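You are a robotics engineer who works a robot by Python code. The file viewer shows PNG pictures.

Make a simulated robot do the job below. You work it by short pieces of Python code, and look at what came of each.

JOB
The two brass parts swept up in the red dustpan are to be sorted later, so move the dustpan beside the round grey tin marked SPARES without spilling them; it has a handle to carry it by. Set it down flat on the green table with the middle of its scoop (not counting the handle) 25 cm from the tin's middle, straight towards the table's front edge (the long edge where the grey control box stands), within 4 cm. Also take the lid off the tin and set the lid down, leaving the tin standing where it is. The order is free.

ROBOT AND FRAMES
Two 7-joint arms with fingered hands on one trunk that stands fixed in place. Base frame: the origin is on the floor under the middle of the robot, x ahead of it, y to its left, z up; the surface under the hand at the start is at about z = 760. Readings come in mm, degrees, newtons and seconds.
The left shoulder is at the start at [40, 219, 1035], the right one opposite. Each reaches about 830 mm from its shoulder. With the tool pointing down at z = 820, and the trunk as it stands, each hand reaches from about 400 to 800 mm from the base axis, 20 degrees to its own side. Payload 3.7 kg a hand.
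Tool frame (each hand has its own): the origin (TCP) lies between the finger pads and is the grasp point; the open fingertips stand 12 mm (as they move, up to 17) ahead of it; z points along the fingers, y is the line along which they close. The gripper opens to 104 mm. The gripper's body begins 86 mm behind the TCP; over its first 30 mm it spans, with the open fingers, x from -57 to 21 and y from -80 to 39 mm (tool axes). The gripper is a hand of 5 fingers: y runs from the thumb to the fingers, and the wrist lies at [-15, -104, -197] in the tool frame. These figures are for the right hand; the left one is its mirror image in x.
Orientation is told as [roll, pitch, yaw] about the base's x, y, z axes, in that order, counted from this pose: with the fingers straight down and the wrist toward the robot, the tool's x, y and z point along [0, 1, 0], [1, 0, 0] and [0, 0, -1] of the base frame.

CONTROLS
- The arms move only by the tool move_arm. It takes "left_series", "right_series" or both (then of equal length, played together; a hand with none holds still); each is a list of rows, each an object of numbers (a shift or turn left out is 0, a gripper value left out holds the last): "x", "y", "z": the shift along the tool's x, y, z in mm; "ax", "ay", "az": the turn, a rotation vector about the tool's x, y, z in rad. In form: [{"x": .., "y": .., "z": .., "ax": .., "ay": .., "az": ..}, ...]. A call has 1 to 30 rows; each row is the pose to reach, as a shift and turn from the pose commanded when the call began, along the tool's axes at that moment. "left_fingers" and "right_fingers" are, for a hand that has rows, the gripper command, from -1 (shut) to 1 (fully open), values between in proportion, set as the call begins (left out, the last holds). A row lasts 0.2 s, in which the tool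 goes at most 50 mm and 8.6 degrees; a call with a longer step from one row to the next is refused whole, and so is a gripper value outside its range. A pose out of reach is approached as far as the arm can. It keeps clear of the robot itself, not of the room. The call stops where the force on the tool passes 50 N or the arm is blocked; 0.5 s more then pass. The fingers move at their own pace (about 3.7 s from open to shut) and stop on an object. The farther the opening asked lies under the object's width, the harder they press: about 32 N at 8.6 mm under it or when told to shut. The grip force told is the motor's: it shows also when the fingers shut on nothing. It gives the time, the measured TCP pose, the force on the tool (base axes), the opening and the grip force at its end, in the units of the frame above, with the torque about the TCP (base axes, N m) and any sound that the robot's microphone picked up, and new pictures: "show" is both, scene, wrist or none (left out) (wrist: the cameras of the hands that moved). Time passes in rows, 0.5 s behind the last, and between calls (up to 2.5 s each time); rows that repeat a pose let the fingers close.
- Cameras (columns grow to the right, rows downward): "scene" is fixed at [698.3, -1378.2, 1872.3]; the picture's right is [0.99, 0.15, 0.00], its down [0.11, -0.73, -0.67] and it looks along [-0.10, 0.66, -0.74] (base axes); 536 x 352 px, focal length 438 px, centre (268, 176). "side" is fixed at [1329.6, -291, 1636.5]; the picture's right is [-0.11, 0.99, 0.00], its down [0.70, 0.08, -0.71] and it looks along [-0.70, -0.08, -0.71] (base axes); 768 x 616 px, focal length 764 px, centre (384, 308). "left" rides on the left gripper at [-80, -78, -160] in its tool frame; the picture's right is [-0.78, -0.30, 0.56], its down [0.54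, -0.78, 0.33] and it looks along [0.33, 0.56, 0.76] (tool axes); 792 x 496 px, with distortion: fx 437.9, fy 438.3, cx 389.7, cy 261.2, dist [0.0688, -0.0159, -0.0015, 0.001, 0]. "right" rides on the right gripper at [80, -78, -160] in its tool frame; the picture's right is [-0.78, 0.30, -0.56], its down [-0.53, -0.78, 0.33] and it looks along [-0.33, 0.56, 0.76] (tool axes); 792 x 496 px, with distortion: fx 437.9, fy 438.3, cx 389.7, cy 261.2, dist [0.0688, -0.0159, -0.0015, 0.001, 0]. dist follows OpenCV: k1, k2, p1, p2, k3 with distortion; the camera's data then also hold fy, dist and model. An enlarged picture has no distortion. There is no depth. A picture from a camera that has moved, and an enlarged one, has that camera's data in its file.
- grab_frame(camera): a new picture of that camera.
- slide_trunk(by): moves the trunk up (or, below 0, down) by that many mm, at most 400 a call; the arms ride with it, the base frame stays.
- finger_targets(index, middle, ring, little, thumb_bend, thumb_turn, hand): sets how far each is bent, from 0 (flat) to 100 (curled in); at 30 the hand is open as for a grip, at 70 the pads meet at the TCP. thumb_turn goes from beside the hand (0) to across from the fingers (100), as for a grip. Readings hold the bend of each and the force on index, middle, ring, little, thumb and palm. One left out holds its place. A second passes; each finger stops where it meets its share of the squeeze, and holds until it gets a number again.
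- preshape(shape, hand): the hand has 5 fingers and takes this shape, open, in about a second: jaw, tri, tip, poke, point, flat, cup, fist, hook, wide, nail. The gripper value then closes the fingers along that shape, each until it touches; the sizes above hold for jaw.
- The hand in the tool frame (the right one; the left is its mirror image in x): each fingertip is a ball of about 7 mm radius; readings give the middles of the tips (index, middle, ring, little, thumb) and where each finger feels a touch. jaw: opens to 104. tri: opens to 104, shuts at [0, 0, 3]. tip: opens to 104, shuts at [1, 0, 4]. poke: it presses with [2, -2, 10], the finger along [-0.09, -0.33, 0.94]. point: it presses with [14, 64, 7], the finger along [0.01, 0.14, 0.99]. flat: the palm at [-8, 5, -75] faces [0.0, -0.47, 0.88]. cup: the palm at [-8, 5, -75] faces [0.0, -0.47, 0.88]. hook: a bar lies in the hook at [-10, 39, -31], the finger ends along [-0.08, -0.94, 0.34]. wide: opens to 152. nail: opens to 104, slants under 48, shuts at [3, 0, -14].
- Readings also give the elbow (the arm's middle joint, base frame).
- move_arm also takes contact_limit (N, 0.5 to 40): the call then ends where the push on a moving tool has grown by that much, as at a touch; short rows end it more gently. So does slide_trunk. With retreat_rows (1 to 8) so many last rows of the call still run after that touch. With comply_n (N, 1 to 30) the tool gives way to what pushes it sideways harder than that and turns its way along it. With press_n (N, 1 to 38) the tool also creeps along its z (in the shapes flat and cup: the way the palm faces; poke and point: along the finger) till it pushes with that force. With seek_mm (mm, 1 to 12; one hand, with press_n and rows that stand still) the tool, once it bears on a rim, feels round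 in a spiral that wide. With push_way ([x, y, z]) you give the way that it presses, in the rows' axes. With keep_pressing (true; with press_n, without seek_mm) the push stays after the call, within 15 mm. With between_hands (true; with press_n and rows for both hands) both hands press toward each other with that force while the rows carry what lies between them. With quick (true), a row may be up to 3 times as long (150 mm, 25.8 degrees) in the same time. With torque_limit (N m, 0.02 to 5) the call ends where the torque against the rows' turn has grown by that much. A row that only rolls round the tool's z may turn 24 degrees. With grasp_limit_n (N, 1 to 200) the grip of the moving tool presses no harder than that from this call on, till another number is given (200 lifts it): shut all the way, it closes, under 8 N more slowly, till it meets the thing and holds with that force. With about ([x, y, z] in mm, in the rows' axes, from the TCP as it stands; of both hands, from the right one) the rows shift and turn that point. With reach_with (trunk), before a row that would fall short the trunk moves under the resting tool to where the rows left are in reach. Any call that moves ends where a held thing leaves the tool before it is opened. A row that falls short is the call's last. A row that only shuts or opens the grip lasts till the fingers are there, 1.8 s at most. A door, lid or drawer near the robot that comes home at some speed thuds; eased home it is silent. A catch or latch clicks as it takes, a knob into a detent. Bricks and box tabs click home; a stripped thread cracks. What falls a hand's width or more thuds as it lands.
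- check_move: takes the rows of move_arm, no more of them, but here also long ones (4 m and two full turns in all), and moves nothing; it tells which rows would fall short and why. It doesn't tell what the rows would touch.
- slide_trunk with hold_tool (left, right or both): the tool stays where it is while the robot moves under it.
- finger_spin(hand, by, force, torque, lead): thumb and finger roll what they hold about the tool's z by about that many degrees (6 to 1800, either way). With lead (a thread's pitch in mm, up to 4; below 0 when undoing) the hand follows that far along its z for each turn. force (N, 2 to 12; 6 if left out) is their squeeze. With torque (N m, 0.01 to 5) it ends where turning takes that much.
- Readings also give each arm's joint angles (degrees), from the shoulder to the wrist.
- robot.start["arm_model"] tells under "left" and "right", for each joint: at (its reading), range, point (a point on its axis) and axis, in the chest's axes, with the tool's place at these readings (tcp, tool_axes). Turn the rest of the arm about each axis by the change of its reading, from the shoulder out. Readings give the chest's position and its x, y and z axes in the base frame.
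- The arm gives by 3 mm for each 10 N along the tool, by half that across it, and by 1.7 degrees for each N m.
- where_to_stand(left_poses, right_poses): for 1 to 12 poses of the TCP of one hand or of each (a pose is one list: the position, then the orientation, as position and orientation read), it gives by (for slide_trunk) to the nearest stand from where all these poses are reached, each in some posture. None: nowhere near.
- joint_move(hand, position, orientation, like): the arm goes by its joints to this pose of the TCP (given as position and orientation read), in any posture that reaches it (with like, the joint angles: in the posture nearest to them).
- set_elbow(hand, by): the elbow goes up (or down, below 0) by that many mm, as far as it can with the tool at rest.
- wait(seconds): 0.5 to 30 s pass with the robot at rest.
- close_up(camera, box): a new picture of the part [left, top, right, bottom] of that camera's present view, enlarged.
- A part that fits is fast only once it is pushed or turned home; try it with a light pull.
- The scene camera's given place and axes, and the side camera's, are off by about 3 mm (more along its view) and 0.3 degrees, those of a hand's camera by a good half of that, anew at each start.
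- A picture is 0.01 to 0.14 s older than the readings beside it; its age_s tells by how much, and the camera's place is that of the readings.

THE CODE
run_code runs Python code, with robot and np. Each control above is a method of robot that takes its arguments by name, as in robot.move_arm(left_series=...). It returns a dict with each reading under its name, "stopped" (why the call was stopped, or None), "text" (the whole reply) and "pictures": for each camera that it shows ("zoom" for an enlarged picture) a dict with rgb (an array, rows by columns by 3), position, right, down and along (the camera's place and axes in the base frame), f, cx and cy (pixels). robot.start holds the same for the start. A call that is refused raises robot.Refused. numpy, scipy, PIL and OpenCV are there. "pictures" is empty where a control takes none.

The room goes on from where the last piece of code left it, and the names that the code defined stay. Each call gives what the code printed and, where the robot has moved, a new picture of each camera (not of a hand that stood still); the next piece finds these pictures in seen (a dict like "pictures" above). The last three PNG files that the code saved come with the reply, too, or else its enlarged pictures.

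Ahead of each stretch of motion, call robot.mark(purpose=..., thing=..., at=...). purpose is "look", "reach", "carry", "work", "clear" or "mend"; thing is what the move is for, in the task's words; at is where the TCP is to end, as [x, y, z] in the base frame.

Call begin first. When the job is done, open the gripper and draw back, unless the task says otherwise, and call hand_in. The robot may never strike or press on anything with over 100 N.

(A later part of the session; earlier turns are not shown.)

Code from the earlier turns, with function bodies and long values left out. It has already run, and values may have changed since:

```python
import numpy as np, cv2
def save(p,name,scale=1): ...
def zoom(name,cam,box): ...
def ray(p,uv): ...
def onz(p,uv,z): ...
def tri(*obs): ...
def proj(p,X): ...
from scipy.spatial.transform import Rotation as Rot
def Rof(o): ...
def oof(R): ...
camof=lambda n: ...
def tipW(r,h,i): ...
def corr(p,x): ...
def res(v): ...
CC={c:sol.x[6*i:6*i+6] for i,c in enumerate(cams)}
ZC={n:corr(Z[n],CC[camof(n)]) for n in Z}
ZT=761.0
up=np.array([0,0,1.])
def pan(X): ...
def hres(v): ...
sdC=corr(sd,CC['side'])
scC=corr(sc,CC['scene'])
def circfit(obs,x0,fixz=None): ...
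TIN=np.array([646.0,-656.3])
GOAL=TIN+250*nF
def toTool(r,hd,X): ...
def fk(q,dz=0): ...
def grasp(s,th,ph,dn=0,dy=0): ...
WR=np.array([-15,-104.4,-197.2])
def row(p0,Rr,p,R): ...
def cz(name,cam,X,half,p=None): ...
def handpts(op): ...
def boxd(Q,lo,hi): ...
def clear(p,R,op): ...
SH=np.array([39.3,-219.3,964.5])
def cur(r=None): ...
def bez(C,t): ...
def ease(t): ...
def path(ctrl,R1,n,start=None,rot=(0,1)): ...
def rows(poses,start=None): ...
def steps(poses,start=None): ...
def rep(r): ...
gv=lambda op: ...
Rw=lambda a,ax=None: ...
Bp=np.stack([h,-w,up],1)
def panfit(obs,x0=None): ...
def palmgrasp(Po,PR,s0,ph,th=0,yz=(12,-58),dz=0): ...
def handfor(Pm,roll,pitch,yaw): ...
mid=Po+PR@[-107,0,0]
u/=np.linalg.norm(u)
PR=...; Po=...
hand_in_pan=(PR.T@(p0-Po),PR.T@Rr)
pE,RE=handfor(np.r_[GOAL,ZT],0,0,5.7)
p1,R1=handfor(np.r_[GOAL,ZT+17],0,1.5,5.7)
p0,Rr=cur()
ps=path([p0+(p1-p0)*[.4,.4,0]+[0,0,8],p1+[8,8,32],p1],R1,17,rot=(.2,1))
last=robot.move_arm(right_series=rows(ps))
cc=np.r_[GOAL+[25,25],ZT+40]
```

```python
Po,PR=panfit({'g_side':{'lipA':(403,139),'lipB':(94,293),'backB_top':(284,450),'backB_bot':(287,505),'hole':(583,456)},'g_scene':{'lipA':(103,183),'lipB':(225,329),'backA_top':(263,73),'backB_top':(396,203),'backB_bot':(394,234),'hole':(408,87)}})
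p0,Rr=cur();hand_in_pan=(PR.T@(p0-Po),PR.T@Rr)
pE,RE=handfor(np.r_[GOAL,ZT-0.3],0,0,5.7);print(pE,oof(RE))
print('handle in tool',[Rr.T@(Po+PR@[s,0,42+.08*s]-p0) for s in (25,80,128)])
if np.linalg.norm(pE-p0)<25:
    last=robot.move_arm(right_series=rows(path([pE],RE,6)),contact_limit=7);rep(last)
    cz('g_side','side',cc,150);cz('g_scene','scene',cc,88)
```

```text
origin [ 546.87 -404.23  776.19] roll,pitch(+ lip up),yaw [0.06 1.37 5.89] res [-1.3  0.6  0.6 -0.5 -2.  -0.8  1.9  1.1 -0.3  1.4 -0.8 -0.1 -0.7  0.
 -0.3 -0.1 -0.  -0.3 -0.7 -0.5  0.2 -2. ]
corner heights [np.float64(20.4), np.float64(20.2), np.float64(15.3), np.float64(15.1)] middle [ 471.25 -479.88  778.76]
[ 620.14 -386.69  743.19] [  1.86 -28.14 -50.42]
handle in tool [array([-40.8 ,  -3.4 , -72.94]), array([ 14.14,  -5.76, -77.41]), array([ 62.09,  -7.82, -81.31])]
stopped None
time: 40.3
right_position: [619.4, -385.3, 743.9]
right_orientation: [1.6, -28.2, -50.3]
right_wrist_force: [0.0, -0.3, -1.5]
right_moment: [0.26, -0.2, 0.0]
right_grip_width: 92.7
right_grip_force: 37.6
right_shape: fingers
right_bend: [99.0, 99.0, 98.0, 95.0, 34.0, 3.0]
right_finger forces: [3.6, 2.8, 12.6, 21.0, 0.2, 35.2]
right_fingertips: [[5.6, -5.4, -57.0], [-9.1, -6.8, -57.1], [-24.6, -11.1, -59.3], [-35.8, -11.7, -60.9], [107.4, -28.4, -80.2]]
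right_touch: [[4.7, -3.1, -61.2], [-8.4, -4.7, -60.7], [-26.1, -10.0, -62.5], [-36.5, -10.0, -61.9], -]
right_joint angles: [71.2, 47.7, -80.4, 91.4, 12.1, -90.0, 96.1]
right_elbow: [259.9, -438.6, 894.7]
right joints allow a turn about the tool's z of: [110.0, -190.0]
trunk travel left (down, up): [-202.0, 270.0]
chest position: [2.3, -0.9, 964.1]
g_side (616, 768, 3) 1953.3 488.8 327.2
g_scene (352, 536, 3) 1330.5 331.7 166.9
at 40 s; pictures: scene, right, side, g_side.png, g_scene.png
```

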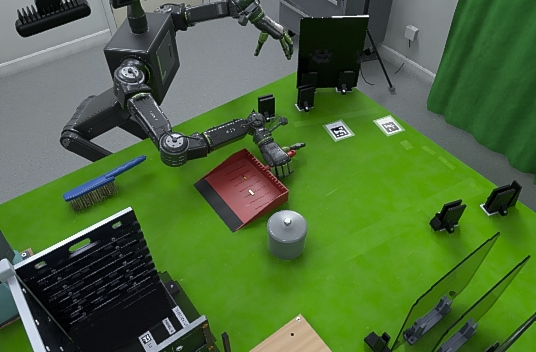

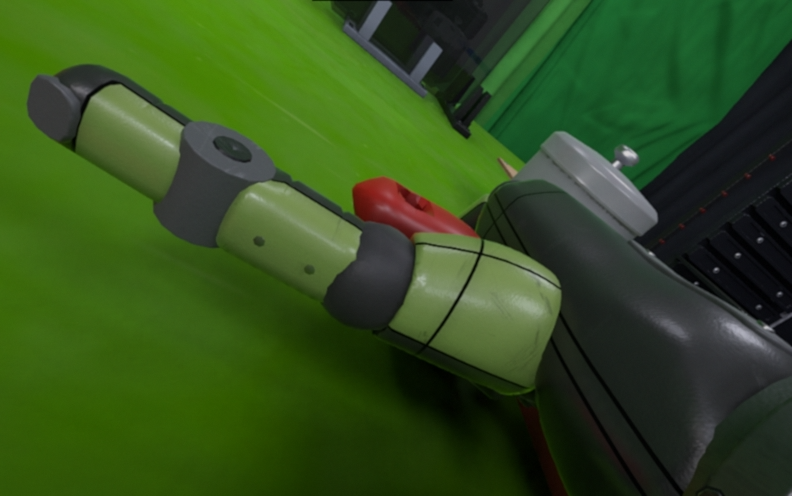

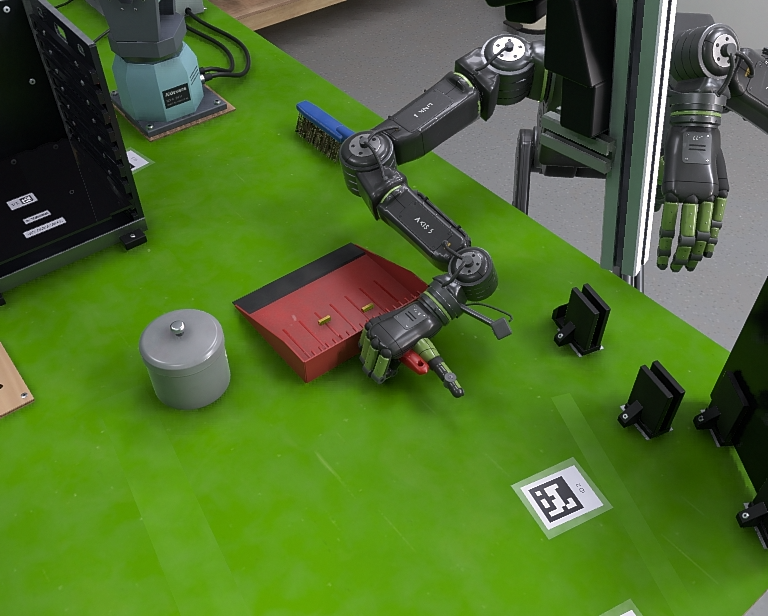

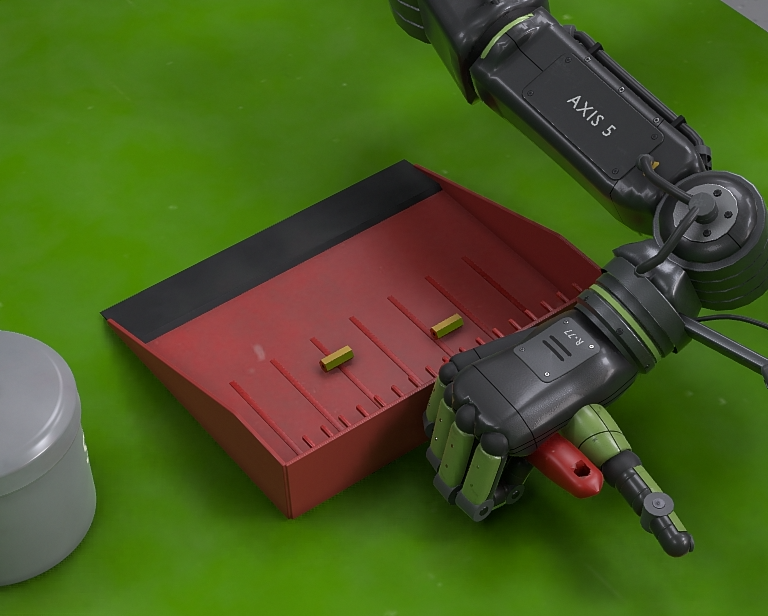

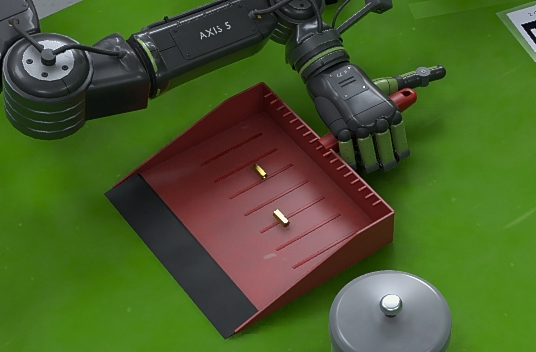

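```python
Po,PR=panfit({'g_side':{'lipA':(404,159),'lipB':(100,313),'backB_top':(286,464),'backB_bot':(290,520),'hole':(581,468)},'g_scene':{'lipA':(104,193),'lipB':(226,338),'backA_top':(262,82),'backB_top':(394,211),'backB_bot':(392,243),'hole':(406,94)}})
p0,Rr=cur()
if Po[2]-ZT<2.5:
    robot.mark(purpose='clear',thing='dustpan',at=[float(v) for v in p0+[20,-20,90]])
    last=robot.finger_targets(index=85,middle=87,ring=85,little=81,hand='right');rep(last)
    for i in range(5): print(i,PR.T@(tipW(last,'right',i)-Po))
# candidate knob grasps
KN0=np.array([646.1,-656.4,877.0])
def knobgrasp(yaw,th,ph,z=877.0):
    R=Rof([0,0,yaw])@Rot.from_euler('x',-ph,degrees=True).as_matrix()@Rot.from_euler('y',th,degrees=True).as_matrix()
    return np.r_[KN0[:2],z]-R@[0,0,3.5],R
for g in [(-36,0,0),(-36,0,10),(-36,0,15),(-36,0,20),(-45,0,20),(-55,10,10),(-65,20,0),(-70,25,5),(-60,15,10)]:
    p,R=knobgrasp(*g);W=p+R@WR;print(g,oof(R),W,np.linalg.norm(W-SH).round())
```

```text
origin [ 546.02 -403.76  762.18] roll,pitch(+ lip up),yaw [0.08 0.21 5.87] res [-0.5  0.3 -0.1 -0.7 -2.1 -0.3  1.8  0.7  0.5  1.1 -0.4  0.4 -1.4  1.2
 -0.1 -0.2  0.   0.5  0.2 -1.7  0.3 -1.4]
corner heights [np.float64(2.2), np.float64(1.8), np.float64(1.4), np.float64(1.0)] middle [ 470.35 -479.42  762.58]
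stopped None
time: 41.6
right_position: [618.2, -384.8, 746.0]
right_orientation: [1.8, -28.0, -50.2]
right_wrist_force: [0.5, -0.1, 3.0]
right_mean force: [0.2, -0.48, 1.73]
right_moment: [0.06, 0.1, -0.01]
right_grip_width: 96.2
right_grip_force: 2.0
right_shape: fingers
right_bend: [92.0, 89.0, 87.0, 85.0, 33.0, 1.0]
right_finger forces: [0.1, 2.4, 0.0, 0.0, 0.2, 1.0]
right_fingertips: [[4.6, -13.5, -42.3], [-9.2, -13.8, -35.8], [-24.0, -15.1, -36.7], [-37.4, -13.2, -40.3], [107.4, -28.4, -80.2]]
right_touch: [-, [-8.9, -3.9, -17.9], -, -, -]
right_joint angles: [71.4, 47.8, -80.1, 91.6, 12.5, -90.1, 95.8]
right_elbow: [255.4, -440.0, 896.7]
trunk travel left (down, up): [-202.0, 270.0]
chest position: [2.1, -1.4, 964.8]
0 [70.53 -6.19 15.21]
1 [56.75 -7.95  8.9 ]
2 [42.12 -5.26  8.61]
3 [28.64 -4.22 12.26]
4 [174.51  16.98  44.86]
(-36, 0, 0) [  0.   0. -36.] [ 552.82 -607.17 1077.7 ] 653.0
(-36, 0, 10) [  0. -10. -36.] [ 525.91 -587.62 1056.52] 617.0
(-36, 0, 15) [ -0. -15. -36.] [ 513.68 -578.73 1043.84] 600.0
(-36, 0, 20) [ -0. -20. -36.] [ 502.38 -570.52 1029.89] 585.0
(-45, 0, 20) [  0. -20. -45.] [ 517.59 -549.1  1029.89] 585.0
(-55, 10, 10) [ 10. -10. -55.] [ 527.05 -572.9  1050.95] 609.0
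(-65, 20, 0) [ 20.   0. -65.] [ 526.99 -596.75 1060.47] 624.0
(-70, 25, 5) [ 25.  -5. -70.] [ 512.82 -577.95 1042.79] 599.0
(-60, 15, 10) [ 15. -10. -60.] [ 520.66 -572.01 1045.96] 602.0
at 42 s; pictures: scene, right, side
```

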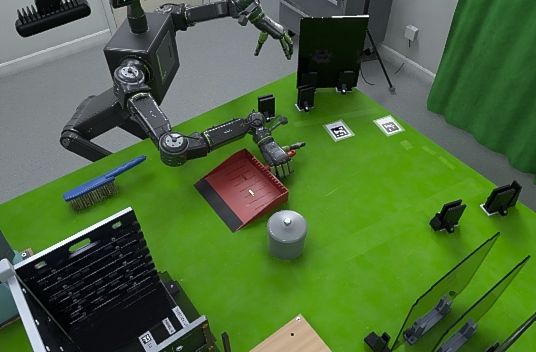

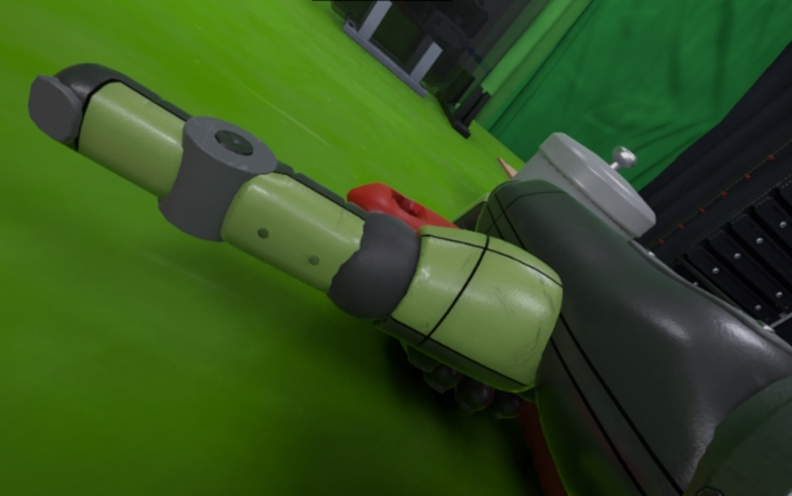

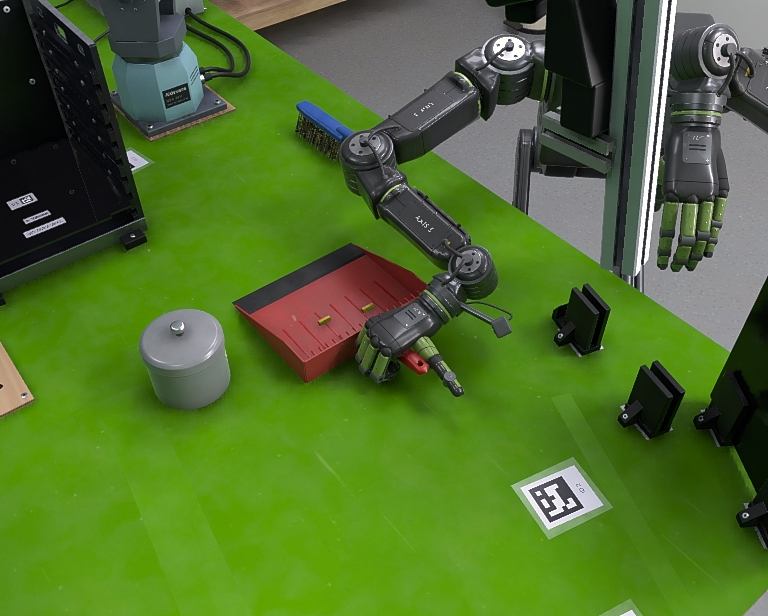

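```python
q=zoom('lid_right','right',[500,110,690,250]);ZC['lid_right']=corr(q,CC['right'])
im=np.ascontiguousarray(q['rgb']).copy()
vd=np.r_[KN0[:2],0]-np.r_[q['position'][:2],0];vd/=np.linalg.norm(vd);sdv=np.cross(vd,up)
for z_ in (839,855,860,865,871,877,883):
    a_,b_=proj(ZC['lid_right'],np.array([np.r_[KN0[:2],z_]+sdv*k for k in ((-57,57) if z_<866 else (-11,11))]))
    cv2.line(im,tuple(int(round(v)) for v in a_),tuple(int(round(v)) for v in b_),(255,0,0),1)
save(im,'lid_right.png')
p0,Rr=cur();ww=-PR[:,1];hh=PR[:,0]
way=[(0,0,3),(1,2,7),(2,6,13),(4,13,21),(6,22,31),(8,33,46),(9,46,66),(9,58,88),(8,68,108),(7,74,121),(7,76,126)]
ps=[(p0+a_*hh+b_*ww+c_*up,Rr) for a_,b_,c_ in way]
robot.mark(purpose='clear',thing='dustpan',at=[float(v) for v in ps[-1][0]])
last=robot.move_arm(right_series=rows(ps));rep(last)
cz('g_side','side',cc,150);cz('g_scene','scene',cc,88)
```

```text
lid_right (498, 792, 3) 1576.3 -324.8 536.3
stopped None
time: 44.2
right_position: [676.8, -431.6, 869.8]
right_orientation: [1.9, -28.1, -50.2]
right_wrist_force: [0.4, 0.0, 0.0]
right_moment: [-0.02, 0.0, 0.03]
right_grip_width: 102.3
right_grip_force: 0.1
right_shape: fingers
right_bend: [85.0, 87.0, 85.0, 81.0, 33.0, 1.0]
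right_finger forces: [0.0, 0.0, 0.0, 0.0, 0.0, 0.0]
right_fingertips: [[5.4, -16.6, -26.5], [-8.9, -14.2, -33.4], [-23.8, -15.7, -32.0], [-39.4, -11.8, -30.4], [108.3, -28.1, -79.7]]
right_joint angles: [84.9, 44.5, -75.1, 75.1, 20.1, -83.6, 77.9]
right_elbow: [278.5, -429.7, 947.5]
right joints allow a turn about the tool's z of: [60.0, -120.0]
trunk travel left (down, up): [-202.0, 270.0]
chest position: [2.6, -1.7, 964.9]
g_side (616, 768, 3) 1953.3 488.8 327.2
g_scene (352, 536, 3) 1330.5 331.7 166.9
at 44 s; pictures: scene, right, side, lid_right.png, g_side.png, g_scene.png
```

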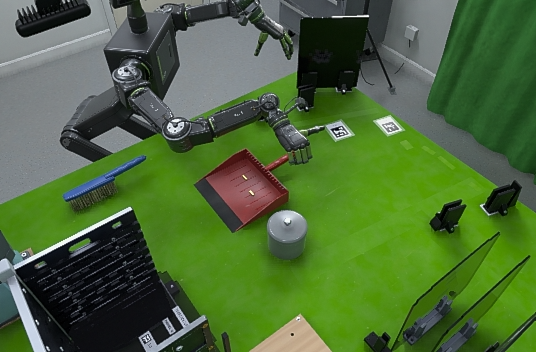

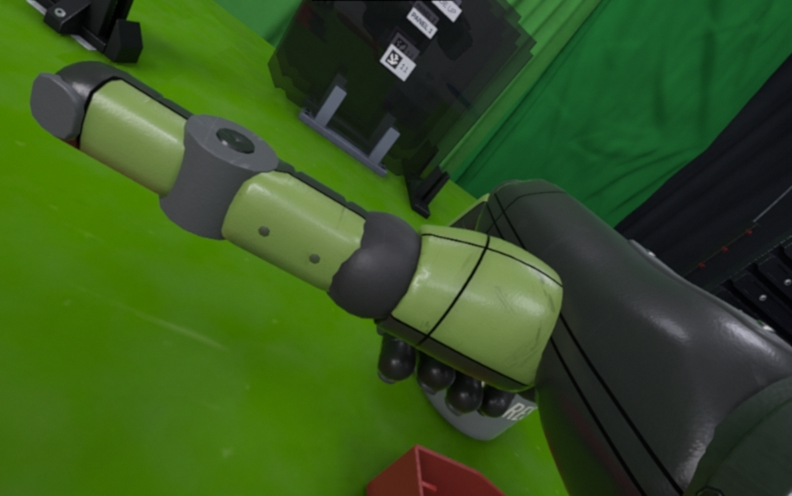

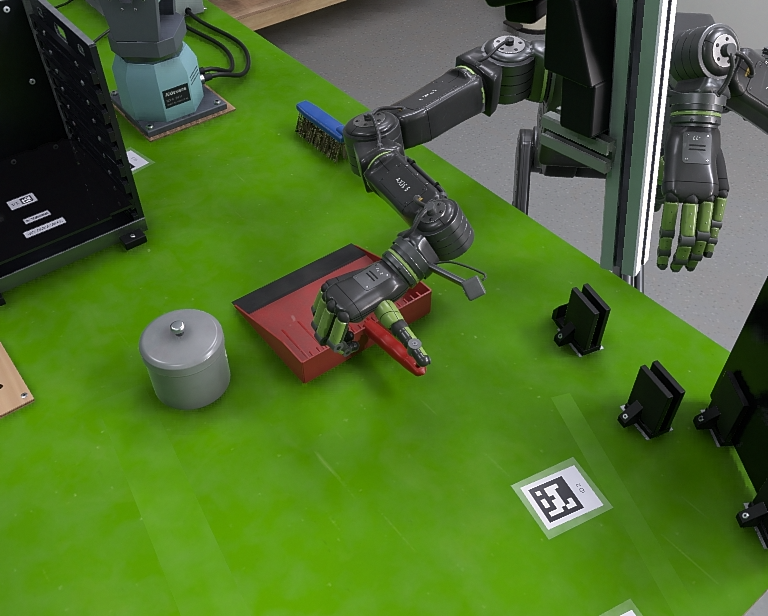

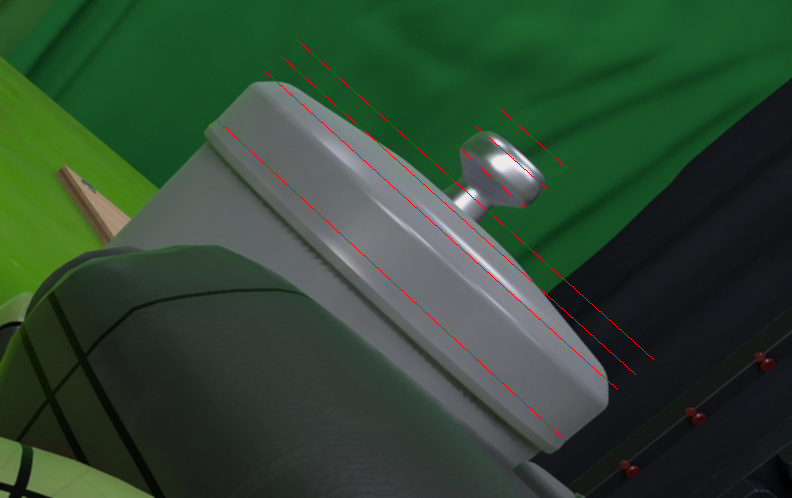

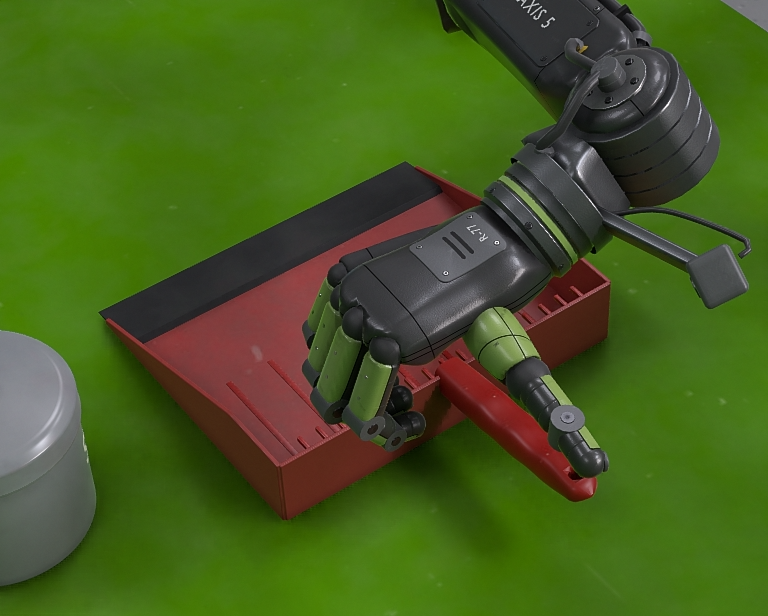

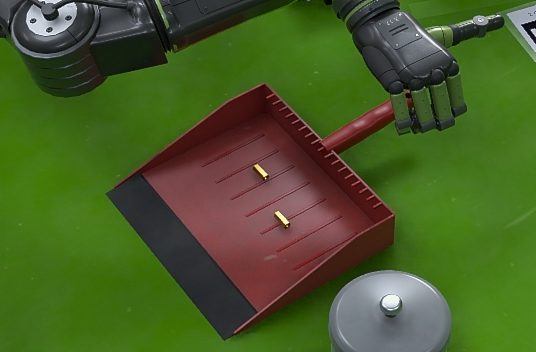

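```python
Po,PR=panfit({'g_side':{'lipA':(406,162),'lipB':(99,313),'backA_top':(610,282),'backB_top':(280,465),'backB_bot':(284,521)},'g_scene':{'lipA':(106,193),'lipB':(225,339),'backA_top':(265,84),'backB_top':(395,214),'backB_bot':(393,246)}})
pN,RN=knobgrasp(-40,0,16,z=875.5);print(pN,np.linalg.norm(pN+RN@WR-SH),np.linalg.norm(pN+[-6,5,42]+RN@WR-SH))
robot.mark(purpose='reach',thing='lid of the tin',at=[float(v) for v in pN])
last=robot.preshape(shape='tri',hand='right')
p0,Rr=cur();pA=pN+[-6,5,42]
ps=path([p0+[-8,-50,65],pA+[-5,45,45],pA],RN,14);print(steps(ps),max(np.linalg.norm(p+R@WR-SH) for p,R in ps))
ck=robot.check_move(right_series=rows(ps+[(pN,RN)]));print(ck['text'])
if ck['text'].startswith('every'):
    last=robot.move_arm(right_series=rows(ps),right_fingers=gv(37));rep(last)
    cz('k_side','side',KN0+[0,0,15],70);cz('k_scene','scene',KN0+[0,0,15],45)
```

```text
origin [ 548.63 -405.6   761.94] roll,pitch(+ lip up),yaw [-0.01  0.05  5.06] res [-0.6  0.2 -0.  -1.  -0.4  1.1 -1.9 -0.   2.2  1.1 -0.4  0.2 -1.3  1.2
  0.  -1.2 -0.2 -0.1  0.1 -2.3]
corner heights [np.float64(1.1), np.float64(1.2), np.float64(0.9), np.float64(1.0)] middle [ 471.9  -480.17  762.04]
[ 645.36 -655.78  878.86] 596.2448256023026 595.3362927808612
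(np.float64(27.668299933399524), np.float64(1.7203081661939388)) 595.3362927808612
every row is in reach
right fingertips at the last pose, as now bent (base frame): [[692.0, -686.0, 890.0], [679.0, -698.0, 889.0], [612.0, -661.0, 927.0], [603.0, -669.0, 934.0], [607.0, -613.0, 861.0]]
stopped None
time: 48.4
right_position: [640.2, -652.2, 920.6]
right_orientation: [0.0, -16.2, -40.4]
right_wrist_force: [0.7, 0.3, 1.5]
right_moment: [0.0, 0.0, 0.0]
right_grip_width: 35.7
right_grip_force: 0.1
right_shape: tri
right_bend: [56.0, 56.0, 95.0, 96.0, 56.0, 100.0]
right_finger forces: [0.0, 0.1, 0.0, 0.0, 0.1, 0.0]
right_fingertips: [[9.4, 25.9, 3.7], [-8.3, 25.8, 3.9], [-24.7, -7.0, -55.0], [-35.1, -8.2, -62.1], [-0.4, -26.8, 3.0]]
right_joint angles: [95.5, 50.9, -64.9, 35.3, 47.3, -59.7, 23.7]
right_elbow: [253.7, -454.3, 993.8]
right joints allow a turn about the tool's z of: [30.0, -20.0]
trunk travel left (down, up): [-202.0, 270.0]
chest position: [2.3, -2.1, 965.9]
k_side (616, 768, 3) 4192.2 1530.5 247.7
k_scene (352, 536, 3) 2611.2 154.8 -71.2
at 48 s; pictures: scene, right, side, k_side.png, k_scene.png
```

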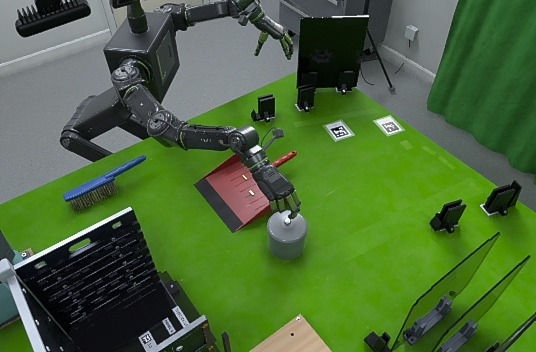

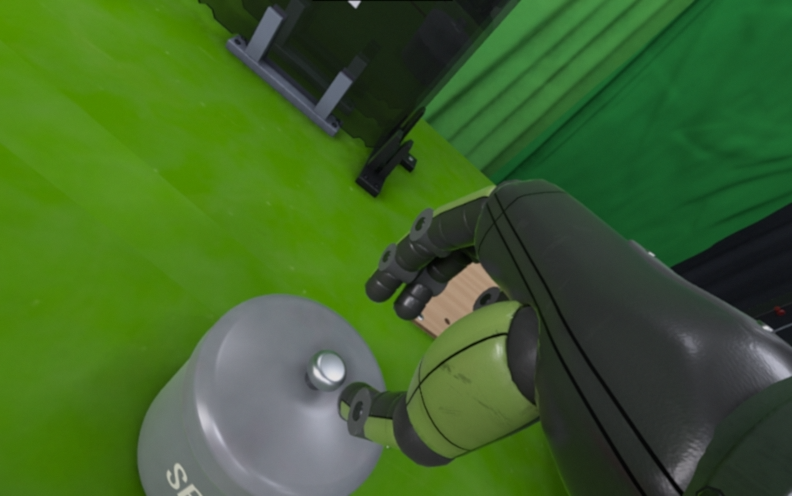

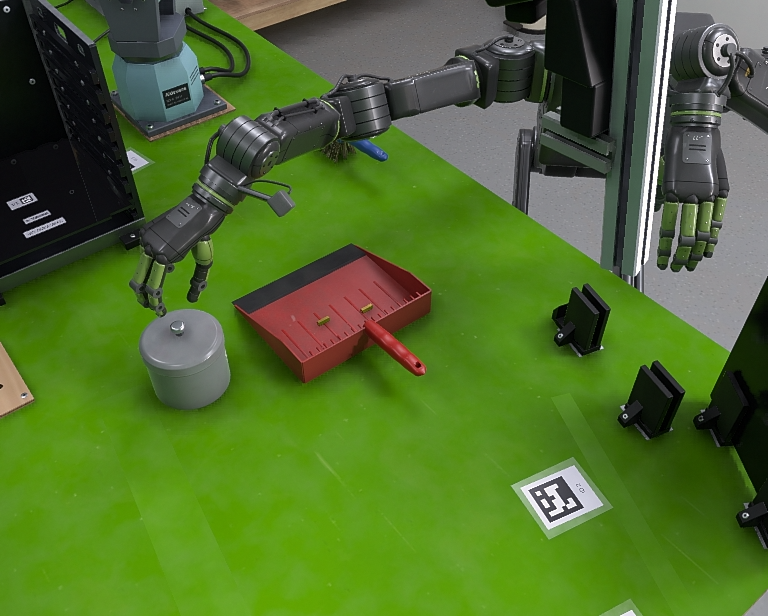

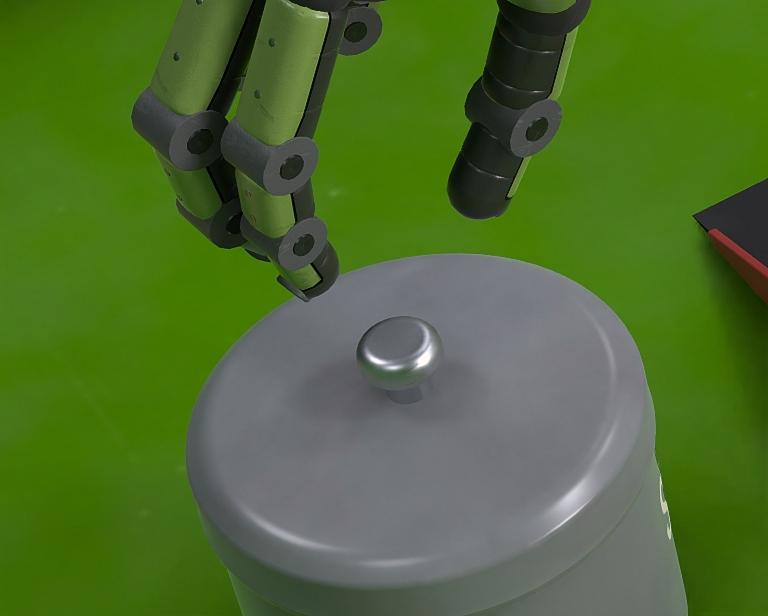

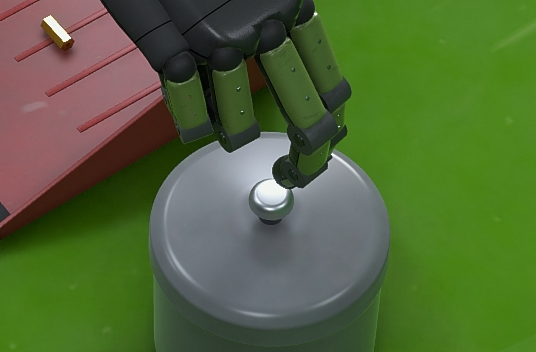

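```python
pr=corr(seen['right'],CC['right'])
K1=tri((pr,(326,370)),(ZC['k_side'],(400,353)),(ZC['k_scene'],(271,200)));print(K1)
print('thumb',tri((pr,(357,402)),(ZC['k_side'],(479,188))),tipW(last,'right',4))
print('index',tri((pr,(379,288)),(ZC['k_side'],(310,268))),tipW(last,'right',0))
print('knob2',tri((pr,(326,370)),(ZC['k_side'],(400,353))))
```

```text
(array([ 645.5 , -656.05,  875.45]), [1.1, 1.1, 0.5])
thumb (array([ 620.13, -637.02,  910.65]), [0.9, 0.9]) [ 620.98 -636.37  910.24]
index (array([ 664.35, -663.07,  924.14]), [0.7, 0.7]) [ 666.02 -661.83  924.27]
knob2 (array([ 645.1 , -656.37,  875.  ]), [1.1, 1.1])
at 48 s; pictures: none, as the robot has not moved
```

```python
KN0=np.array([646.2,-655.6,875.2]);pN,RN=knobgrasp(-40,0,14.5,z=875.3);print(np.linalg.norm(pN+RN@WR-SH))
robot.mark(purpose='reach',thing='lid of the tin',at=[float(v) for v in pN])
last=robot.move_arm(right_series=rows(path([pN+[0,0,18],pN],RN,7)),contact_limit=5);rep(last);print(pN)
if np.linalg.norm(cur()[0]-pN)<3.5:
    last=robot.move_arm(right_series=[{}],right_fingers=-1,grasp_limit_n=16);rep(last)
for i in (0,1,4): print(i,tipW(last,'right',i)-KN0)
cz('k_side','side',KN0+[0,0,5],70);cz('k_scene','scene',KN0+[0,0,5],45)
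```

```text
600.6534100864425
stopped None
time: 50.5
right_position: [644.9, -656.1, 881.6]
right_orientation: [0.2, -14.6, -40.1]
right_wrist_force: [-0.6, 0.2, 2.6]
right_moment: [0.03, 0.07, 0.0]
right_grip_width: 36.0
right_grip_force: 0.1
right_shape: tri
right_bend: [56.0, 56.0, 95.0, 96.0, 56.0, 100.0]
right_finger forces: [0.0, 0.2, 0.1, 0.0, 2.6, 0.1]
right_fingertips: [[9.4, 25.9, 3.7], [-8.3, 25.8, 3.9], [-24.7, -7.0, -55.0], [-35.1, -8.2, -62.1], [0.2, -26.1, 3.0]]
right_touch: [-, -, -, -, [4.7, -29.9, 11.2]]
right_joint angles: [91.5, 49.9, -63.6, 32.1, 48.5, -56.2, 22.8]
right_elbow: [257.3, -448.3, 980.0]
right joints allow a turn about the tool's z of: [30.0, -20.0]
trunk travel left (down, up): [-202.0, 270.0]
chest position: [1.8, -1.7, 966.0]
[ 645.53 -655.04  878.69]
stopped None
time: 52.2
right_position: [645.1, -655.9, 879.8]
right_orientation: [0.1, -14.6, -40.1]
right_wrist_force: [-0.4, 0.3, 0.9]
right_mean force: [-0.39, 0.5, 1.34]
right_moment: [0.01, -0.03, -0.02]
right_grip_width: 10.3
right_grip_force: 10.8
right_shape: tri
right_bend: [65.0, 66.0, 98.0, 99.0, 65.0, 100.0]
right_finger forces: [6.6, 5.1, 0.0, 0.0, 11.3, 0.0]
right_fingertips: [[9.3, 11.9, 4.8], [-7.9, 12.1, 4.1], [-25.2, -6.9, -59.6], [-36.2, -7.0, -66.1], [-0.5, -15.2, 2.8]]
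right_touch: [[5.9, 7.8, 5.6], [-6.5, 8.1, 4.3], -, -, [0.3, -10.1, 4.5]]
right_joint angles: [91.3, 50.0, -63.7, 32.3, 48.5, -56.1, 22.9]
right_elbow: [255.6, -450.2, 978.9]
right joints allow a turn about the tool's z of: [30.0, -20.0]
trunk travel left (down, up): [-202.0, 270.0]
chest position: [2.2, -2.0, 965.9]
0 [14.63 -1.37  2.97]
1 [  3.57 -14.55   3.67]
4 [-12.13   8.34  -1.94]
k_side (616, 768, 3) 4192.2 1514.1 214.7
k_scene (352, 536, 3) 2611.2 154.8 -83.1
at 52 s; pictures: scene, right, side, k_side.png, k_scene.png
```

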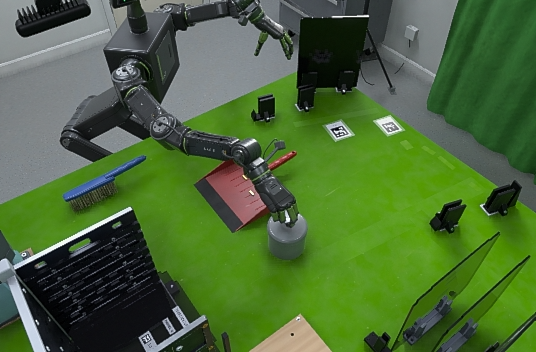

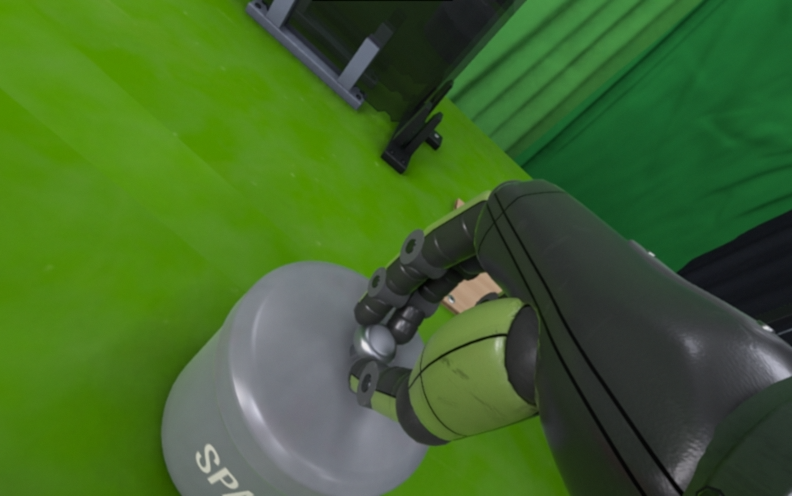

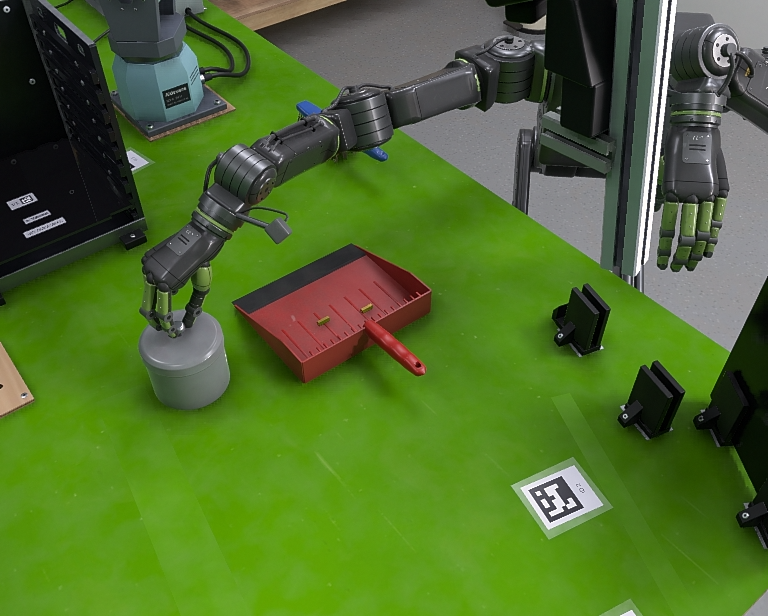

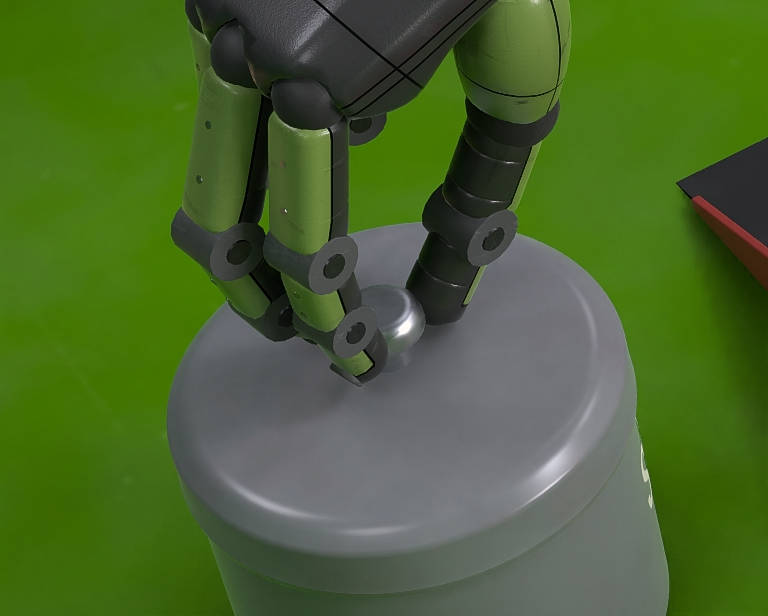

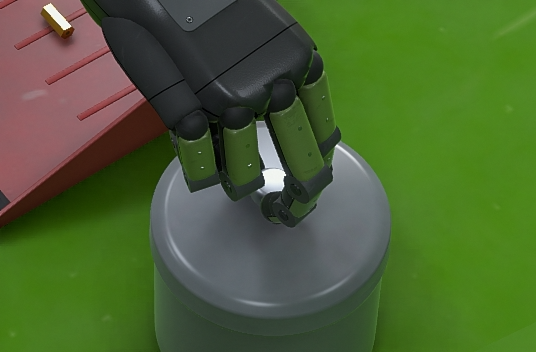

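```python
pL,RL=cur()
robot.mark(purpose='work',thing='lid of the tin',at=[float(v) for v in pL+[0,0,14]])
last=robot.move_arm(right_series=rows(path([pL+[0,0,14]],RL,5)));rep(last)
zoom('tin2_side','side',[120,295,260,420]);zoom('tin2_scene','scene',[245,198,335,268])
```

```text
stopped None
time: 54.1
right_position: [644.0, -656.5, 893.3]
right_orientation: [-0.1, -14.2, -39.8]
right_wrist_force: [0.4, -0.2, -0.5]
right_moment: [-0.01, 0.01, -0.03]
right_grip_width: 10.5
right_grip_force: 15.4
right_shape: tri
right_bend: [66.0, 67.0, 100.0, 100.0, 65.0, 100.0]
right_finger forces: [8.7, 6.7, 0.0, 0.0, 15.1, 0.0]
right_fingertips: [[9.7, 12.1, 3.6], [-9.9, 12.5, 3.6], [-24.6, -4.9, -64.7], [-36.9, -4.9, -71.8], [-0.6, -13.7, 3.1]]
right_touch: [[6.2, 8.1, 5.1], [-5.9, 8.2, 3.6], -, -, [0.3, -10.4, 4.5]]
right_joint angles: [93.7, 48.4, -63.3, 29.1, 48.5, -57.1, 20.1]
right_elbow: [263.8, -446.4, 987.9]
right joints allow a turn about the tool's z of: [30.0, -20.0]
trunk travel left (down, up): [-202.0, 270.0]
chest position: [2.4, -2.2, 965.9]
heard: pop
tin2_side (616, 768, 3) 3766.0 1340.0 64.1
tin2_scene (352, 536, 3) 2204.8 157.4 -110.6
at 54 s; pictures: scene, right, side, tin2_side.png, tin2_scene.png
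```

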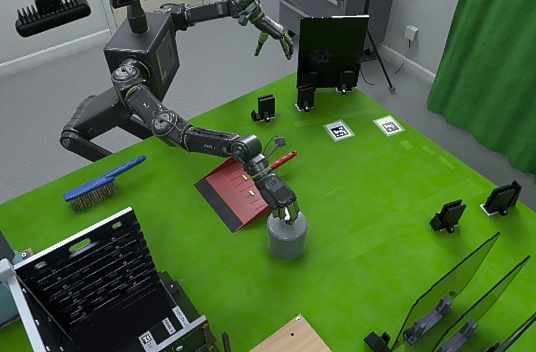

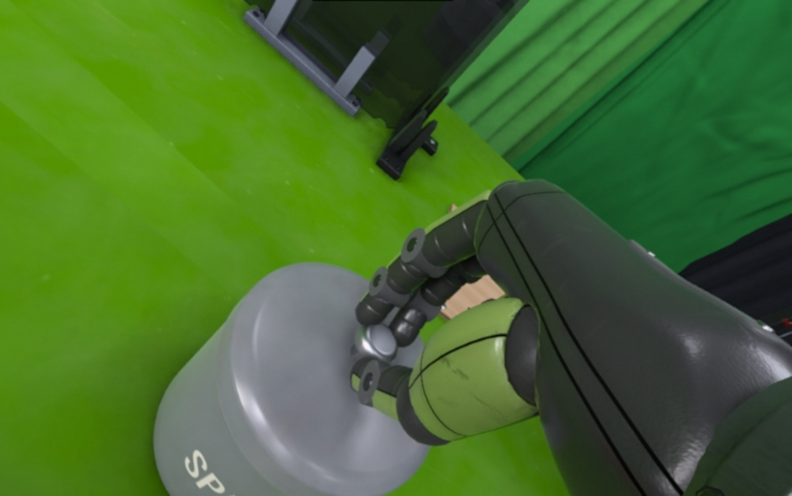

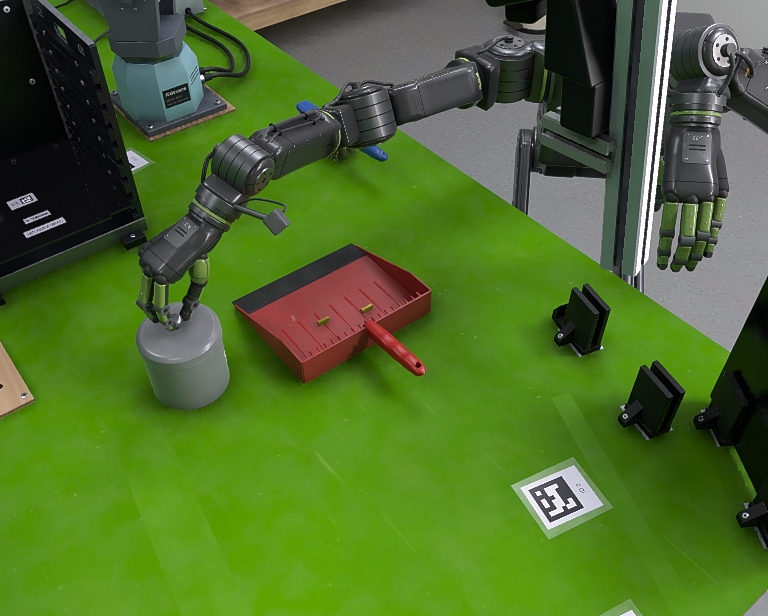

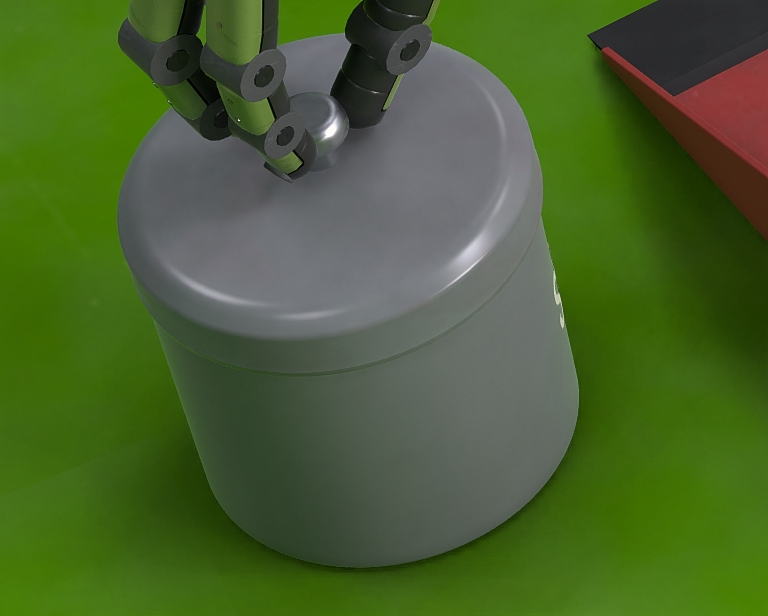

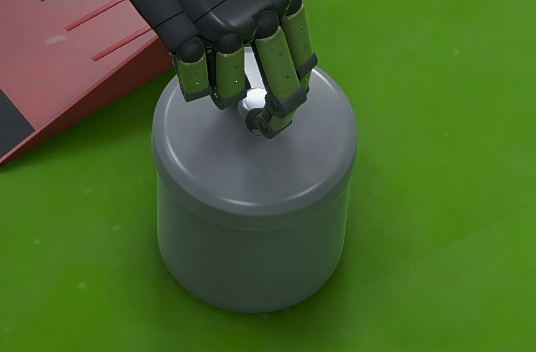

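```python
p0,Rr=cur()
R1=Rot.from_euler('z',10,degrees=True).as_matrix()@RL
pD=np.array([721.,-526.,803.])
s1=[(p0+[0,0,dz],Rr) for dz in (3,9,16)]
st=s1[-1]
C=[st[0],st[0]+[-2,2,32],np.array([672,-585,925.]),np.array([722,-522,935.]),np.array([722,-524,880.]),pD+[0,0,11]]
T=np.linspace(0,1,400);B=np.array([bez(C,t) for t in T]);Ls=np.r_[0,np.cumsum(np.linalg.norm(np.diff(B,axis=0),axis=1))]
n=15;wts=np.sin(np.linspace(.4,np.pi-.2,n));us=np.cumsum(wts)/wts.sum()
rv=Rot.from_matrix(Rr.T@R1).as_rotvec()
ps=s1+[(bez(C,np.interp(u_*Ls[-1],Ls,T)),Rr@Rot.from_rotvec(rv*min(1,u_*1.5)).as_matrix()) for u_ in us]
print([(round(np.linalg.norm(p[:2]-TIN)),round(p[2]-pL[2]),round(np.linalg.norm(p+R@WR-SH))) for p,R in ps])
ck=robot.check_move(right_series=rows(ps+[(pD,R1)]));print(ck['text'][:200])
if ck['text'].startswith('every'):
    robot.mark(purpose='carry',thing='lid of the tin',at=[float(v) for v in pD])
    last=robot.move_arm(right_series=rows(ps));rep(last)
    if last['stopped'] is None:
        p0,Rr=cur()
        last=robot.move_arm(right_series=rows([(p0+[0,0,-dz],Rr) for dz in (3,6,8,10,11.5,13,14.5)]),contact_limit=2.5);rep(last)
    cz('k_side','side',np.array([690,-580,800.]),120);cz('k_scene','scene',np.array([690,-580,800.]),70)
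```

```text
[(2, 16, 604), (2, 22, 605), (2, 30, 606), (3, 38, 606), (12, 44, 605), (27, 47, 603), (45, 48, 602), (65, 47, 601), (86, 44, 600), (107, 37, 600), (126, 26, 600), (140, 10, 600), (147, -8, 599), (150, -26, 598), (151, -41, 597), (151, -53, 597), (150, -61, 596), (150, -66, 596)]
every row is in reach
right fingertips at the last pose, as now bent (base frame): [[737.0, -524.0, 802.0], [728.0, -540.0, 803.0], [692.0, -537.0, 864.0], [683.0, -546.0, 870.0], [711.0, -519.0, 796.
stopped None
time: 58.1
right_position: [721.9, -524.7, 813.6]
right_orientation: [0.1, -14.5, -30.0]
right_wrist_force: [0.0, 0.0, -1.0]
right_moment: [0.0, 0.0, 0.01]
right_grip_width: 9.4
right_grip_force: 15.9
right_shape: tri
right_bend: [66.0, 67.0, 100.0, 100.0, 65.0, 100.0]
right_finger forces: [7.6, 5.9, 0.0, 0.0, 14.8, 0.0]
right_fingertips: [[10.0, 11.0, 3.9], [-9.7, 11.5, 3.8], [-24.6, -4.9, -64.7], [-36.9, -4.9, -71.8], [-1.3, -14.6, 2.3]]
right_touch: [[6.6, 7.5, 5.0], [-6.3, 8.1, 5.0], -, -, [0.3, -9.3, 3.8]]
right_joint angles: [83.8, 39.9, -65.3, 35.6, 46.8, -51.0, 30.2]
right_elbow: [293.2, -407.3, 945.9]
right joints allow a turn about the tool's z of: [30.0, -20.0]
trunk travel left (down, up): [-202.0, 270.0]
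chest position: [2.8, -1.7, 966.1]
stopped stopped in row 7 (right hand): the force on the tool changed by as much as was asked; the commanded pose now lies on the row's line, as far along as the tool got
time: 60.0
right_position: [723.0, -524.1, 804.7]
right_orientation: [0.1, -14.6, -30.0]
right_wrist_force: [0.2, -0.8, 1.1]
right_moment: [-0.03, -0.02, -0.01]
right_grip_width: 9.0
right_grip_force: 15.8
right_shape: tri
right_bend: [65.0, 68.0, 100.0, 100.0, 66.0, 100.0]
right_finger forces: [10.4, 7.7, 0.0, 0.1, 15.2, 0.1]
right_fingertips: [[8.0, 11.7, 4.5], [-9.9, 10.9, 3.7], [-24.6, -4.9, -64.7], [-36.9, -4.9, -71.8], [0.3, -14.1, 2.7]]
right_touch: [[6.4, 8.9, 4.4], [-6.1, 7.8, 4.5], -, -, [-0.7, -10.9, 4.3]]
right_joint angles: [82.9, 39.5, -65.0, 34.9, 46.4, -50.0, 30.5]
right_elbow: [296.1, -405.2, 944.2]
right joints allow a turn about the tool's z of: [30.0, -20.0]
trunk travel left (down, up): [-203.0, 269.0]
chest position: [2.5, -1.7, 966.1]
stopped in row 7 (right hand): the force on the tool changed by as much as was asked; the commanded pose now lies on the row's line, as far along as the tool got
k_side (616, 768, 3) 2445.4 870.4 39.2
k_scene (352, 536, 3) 1677.5 130.3 19.1
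at 60 s; pictures: scene, right, side, k_side.png, k_scene.png
```

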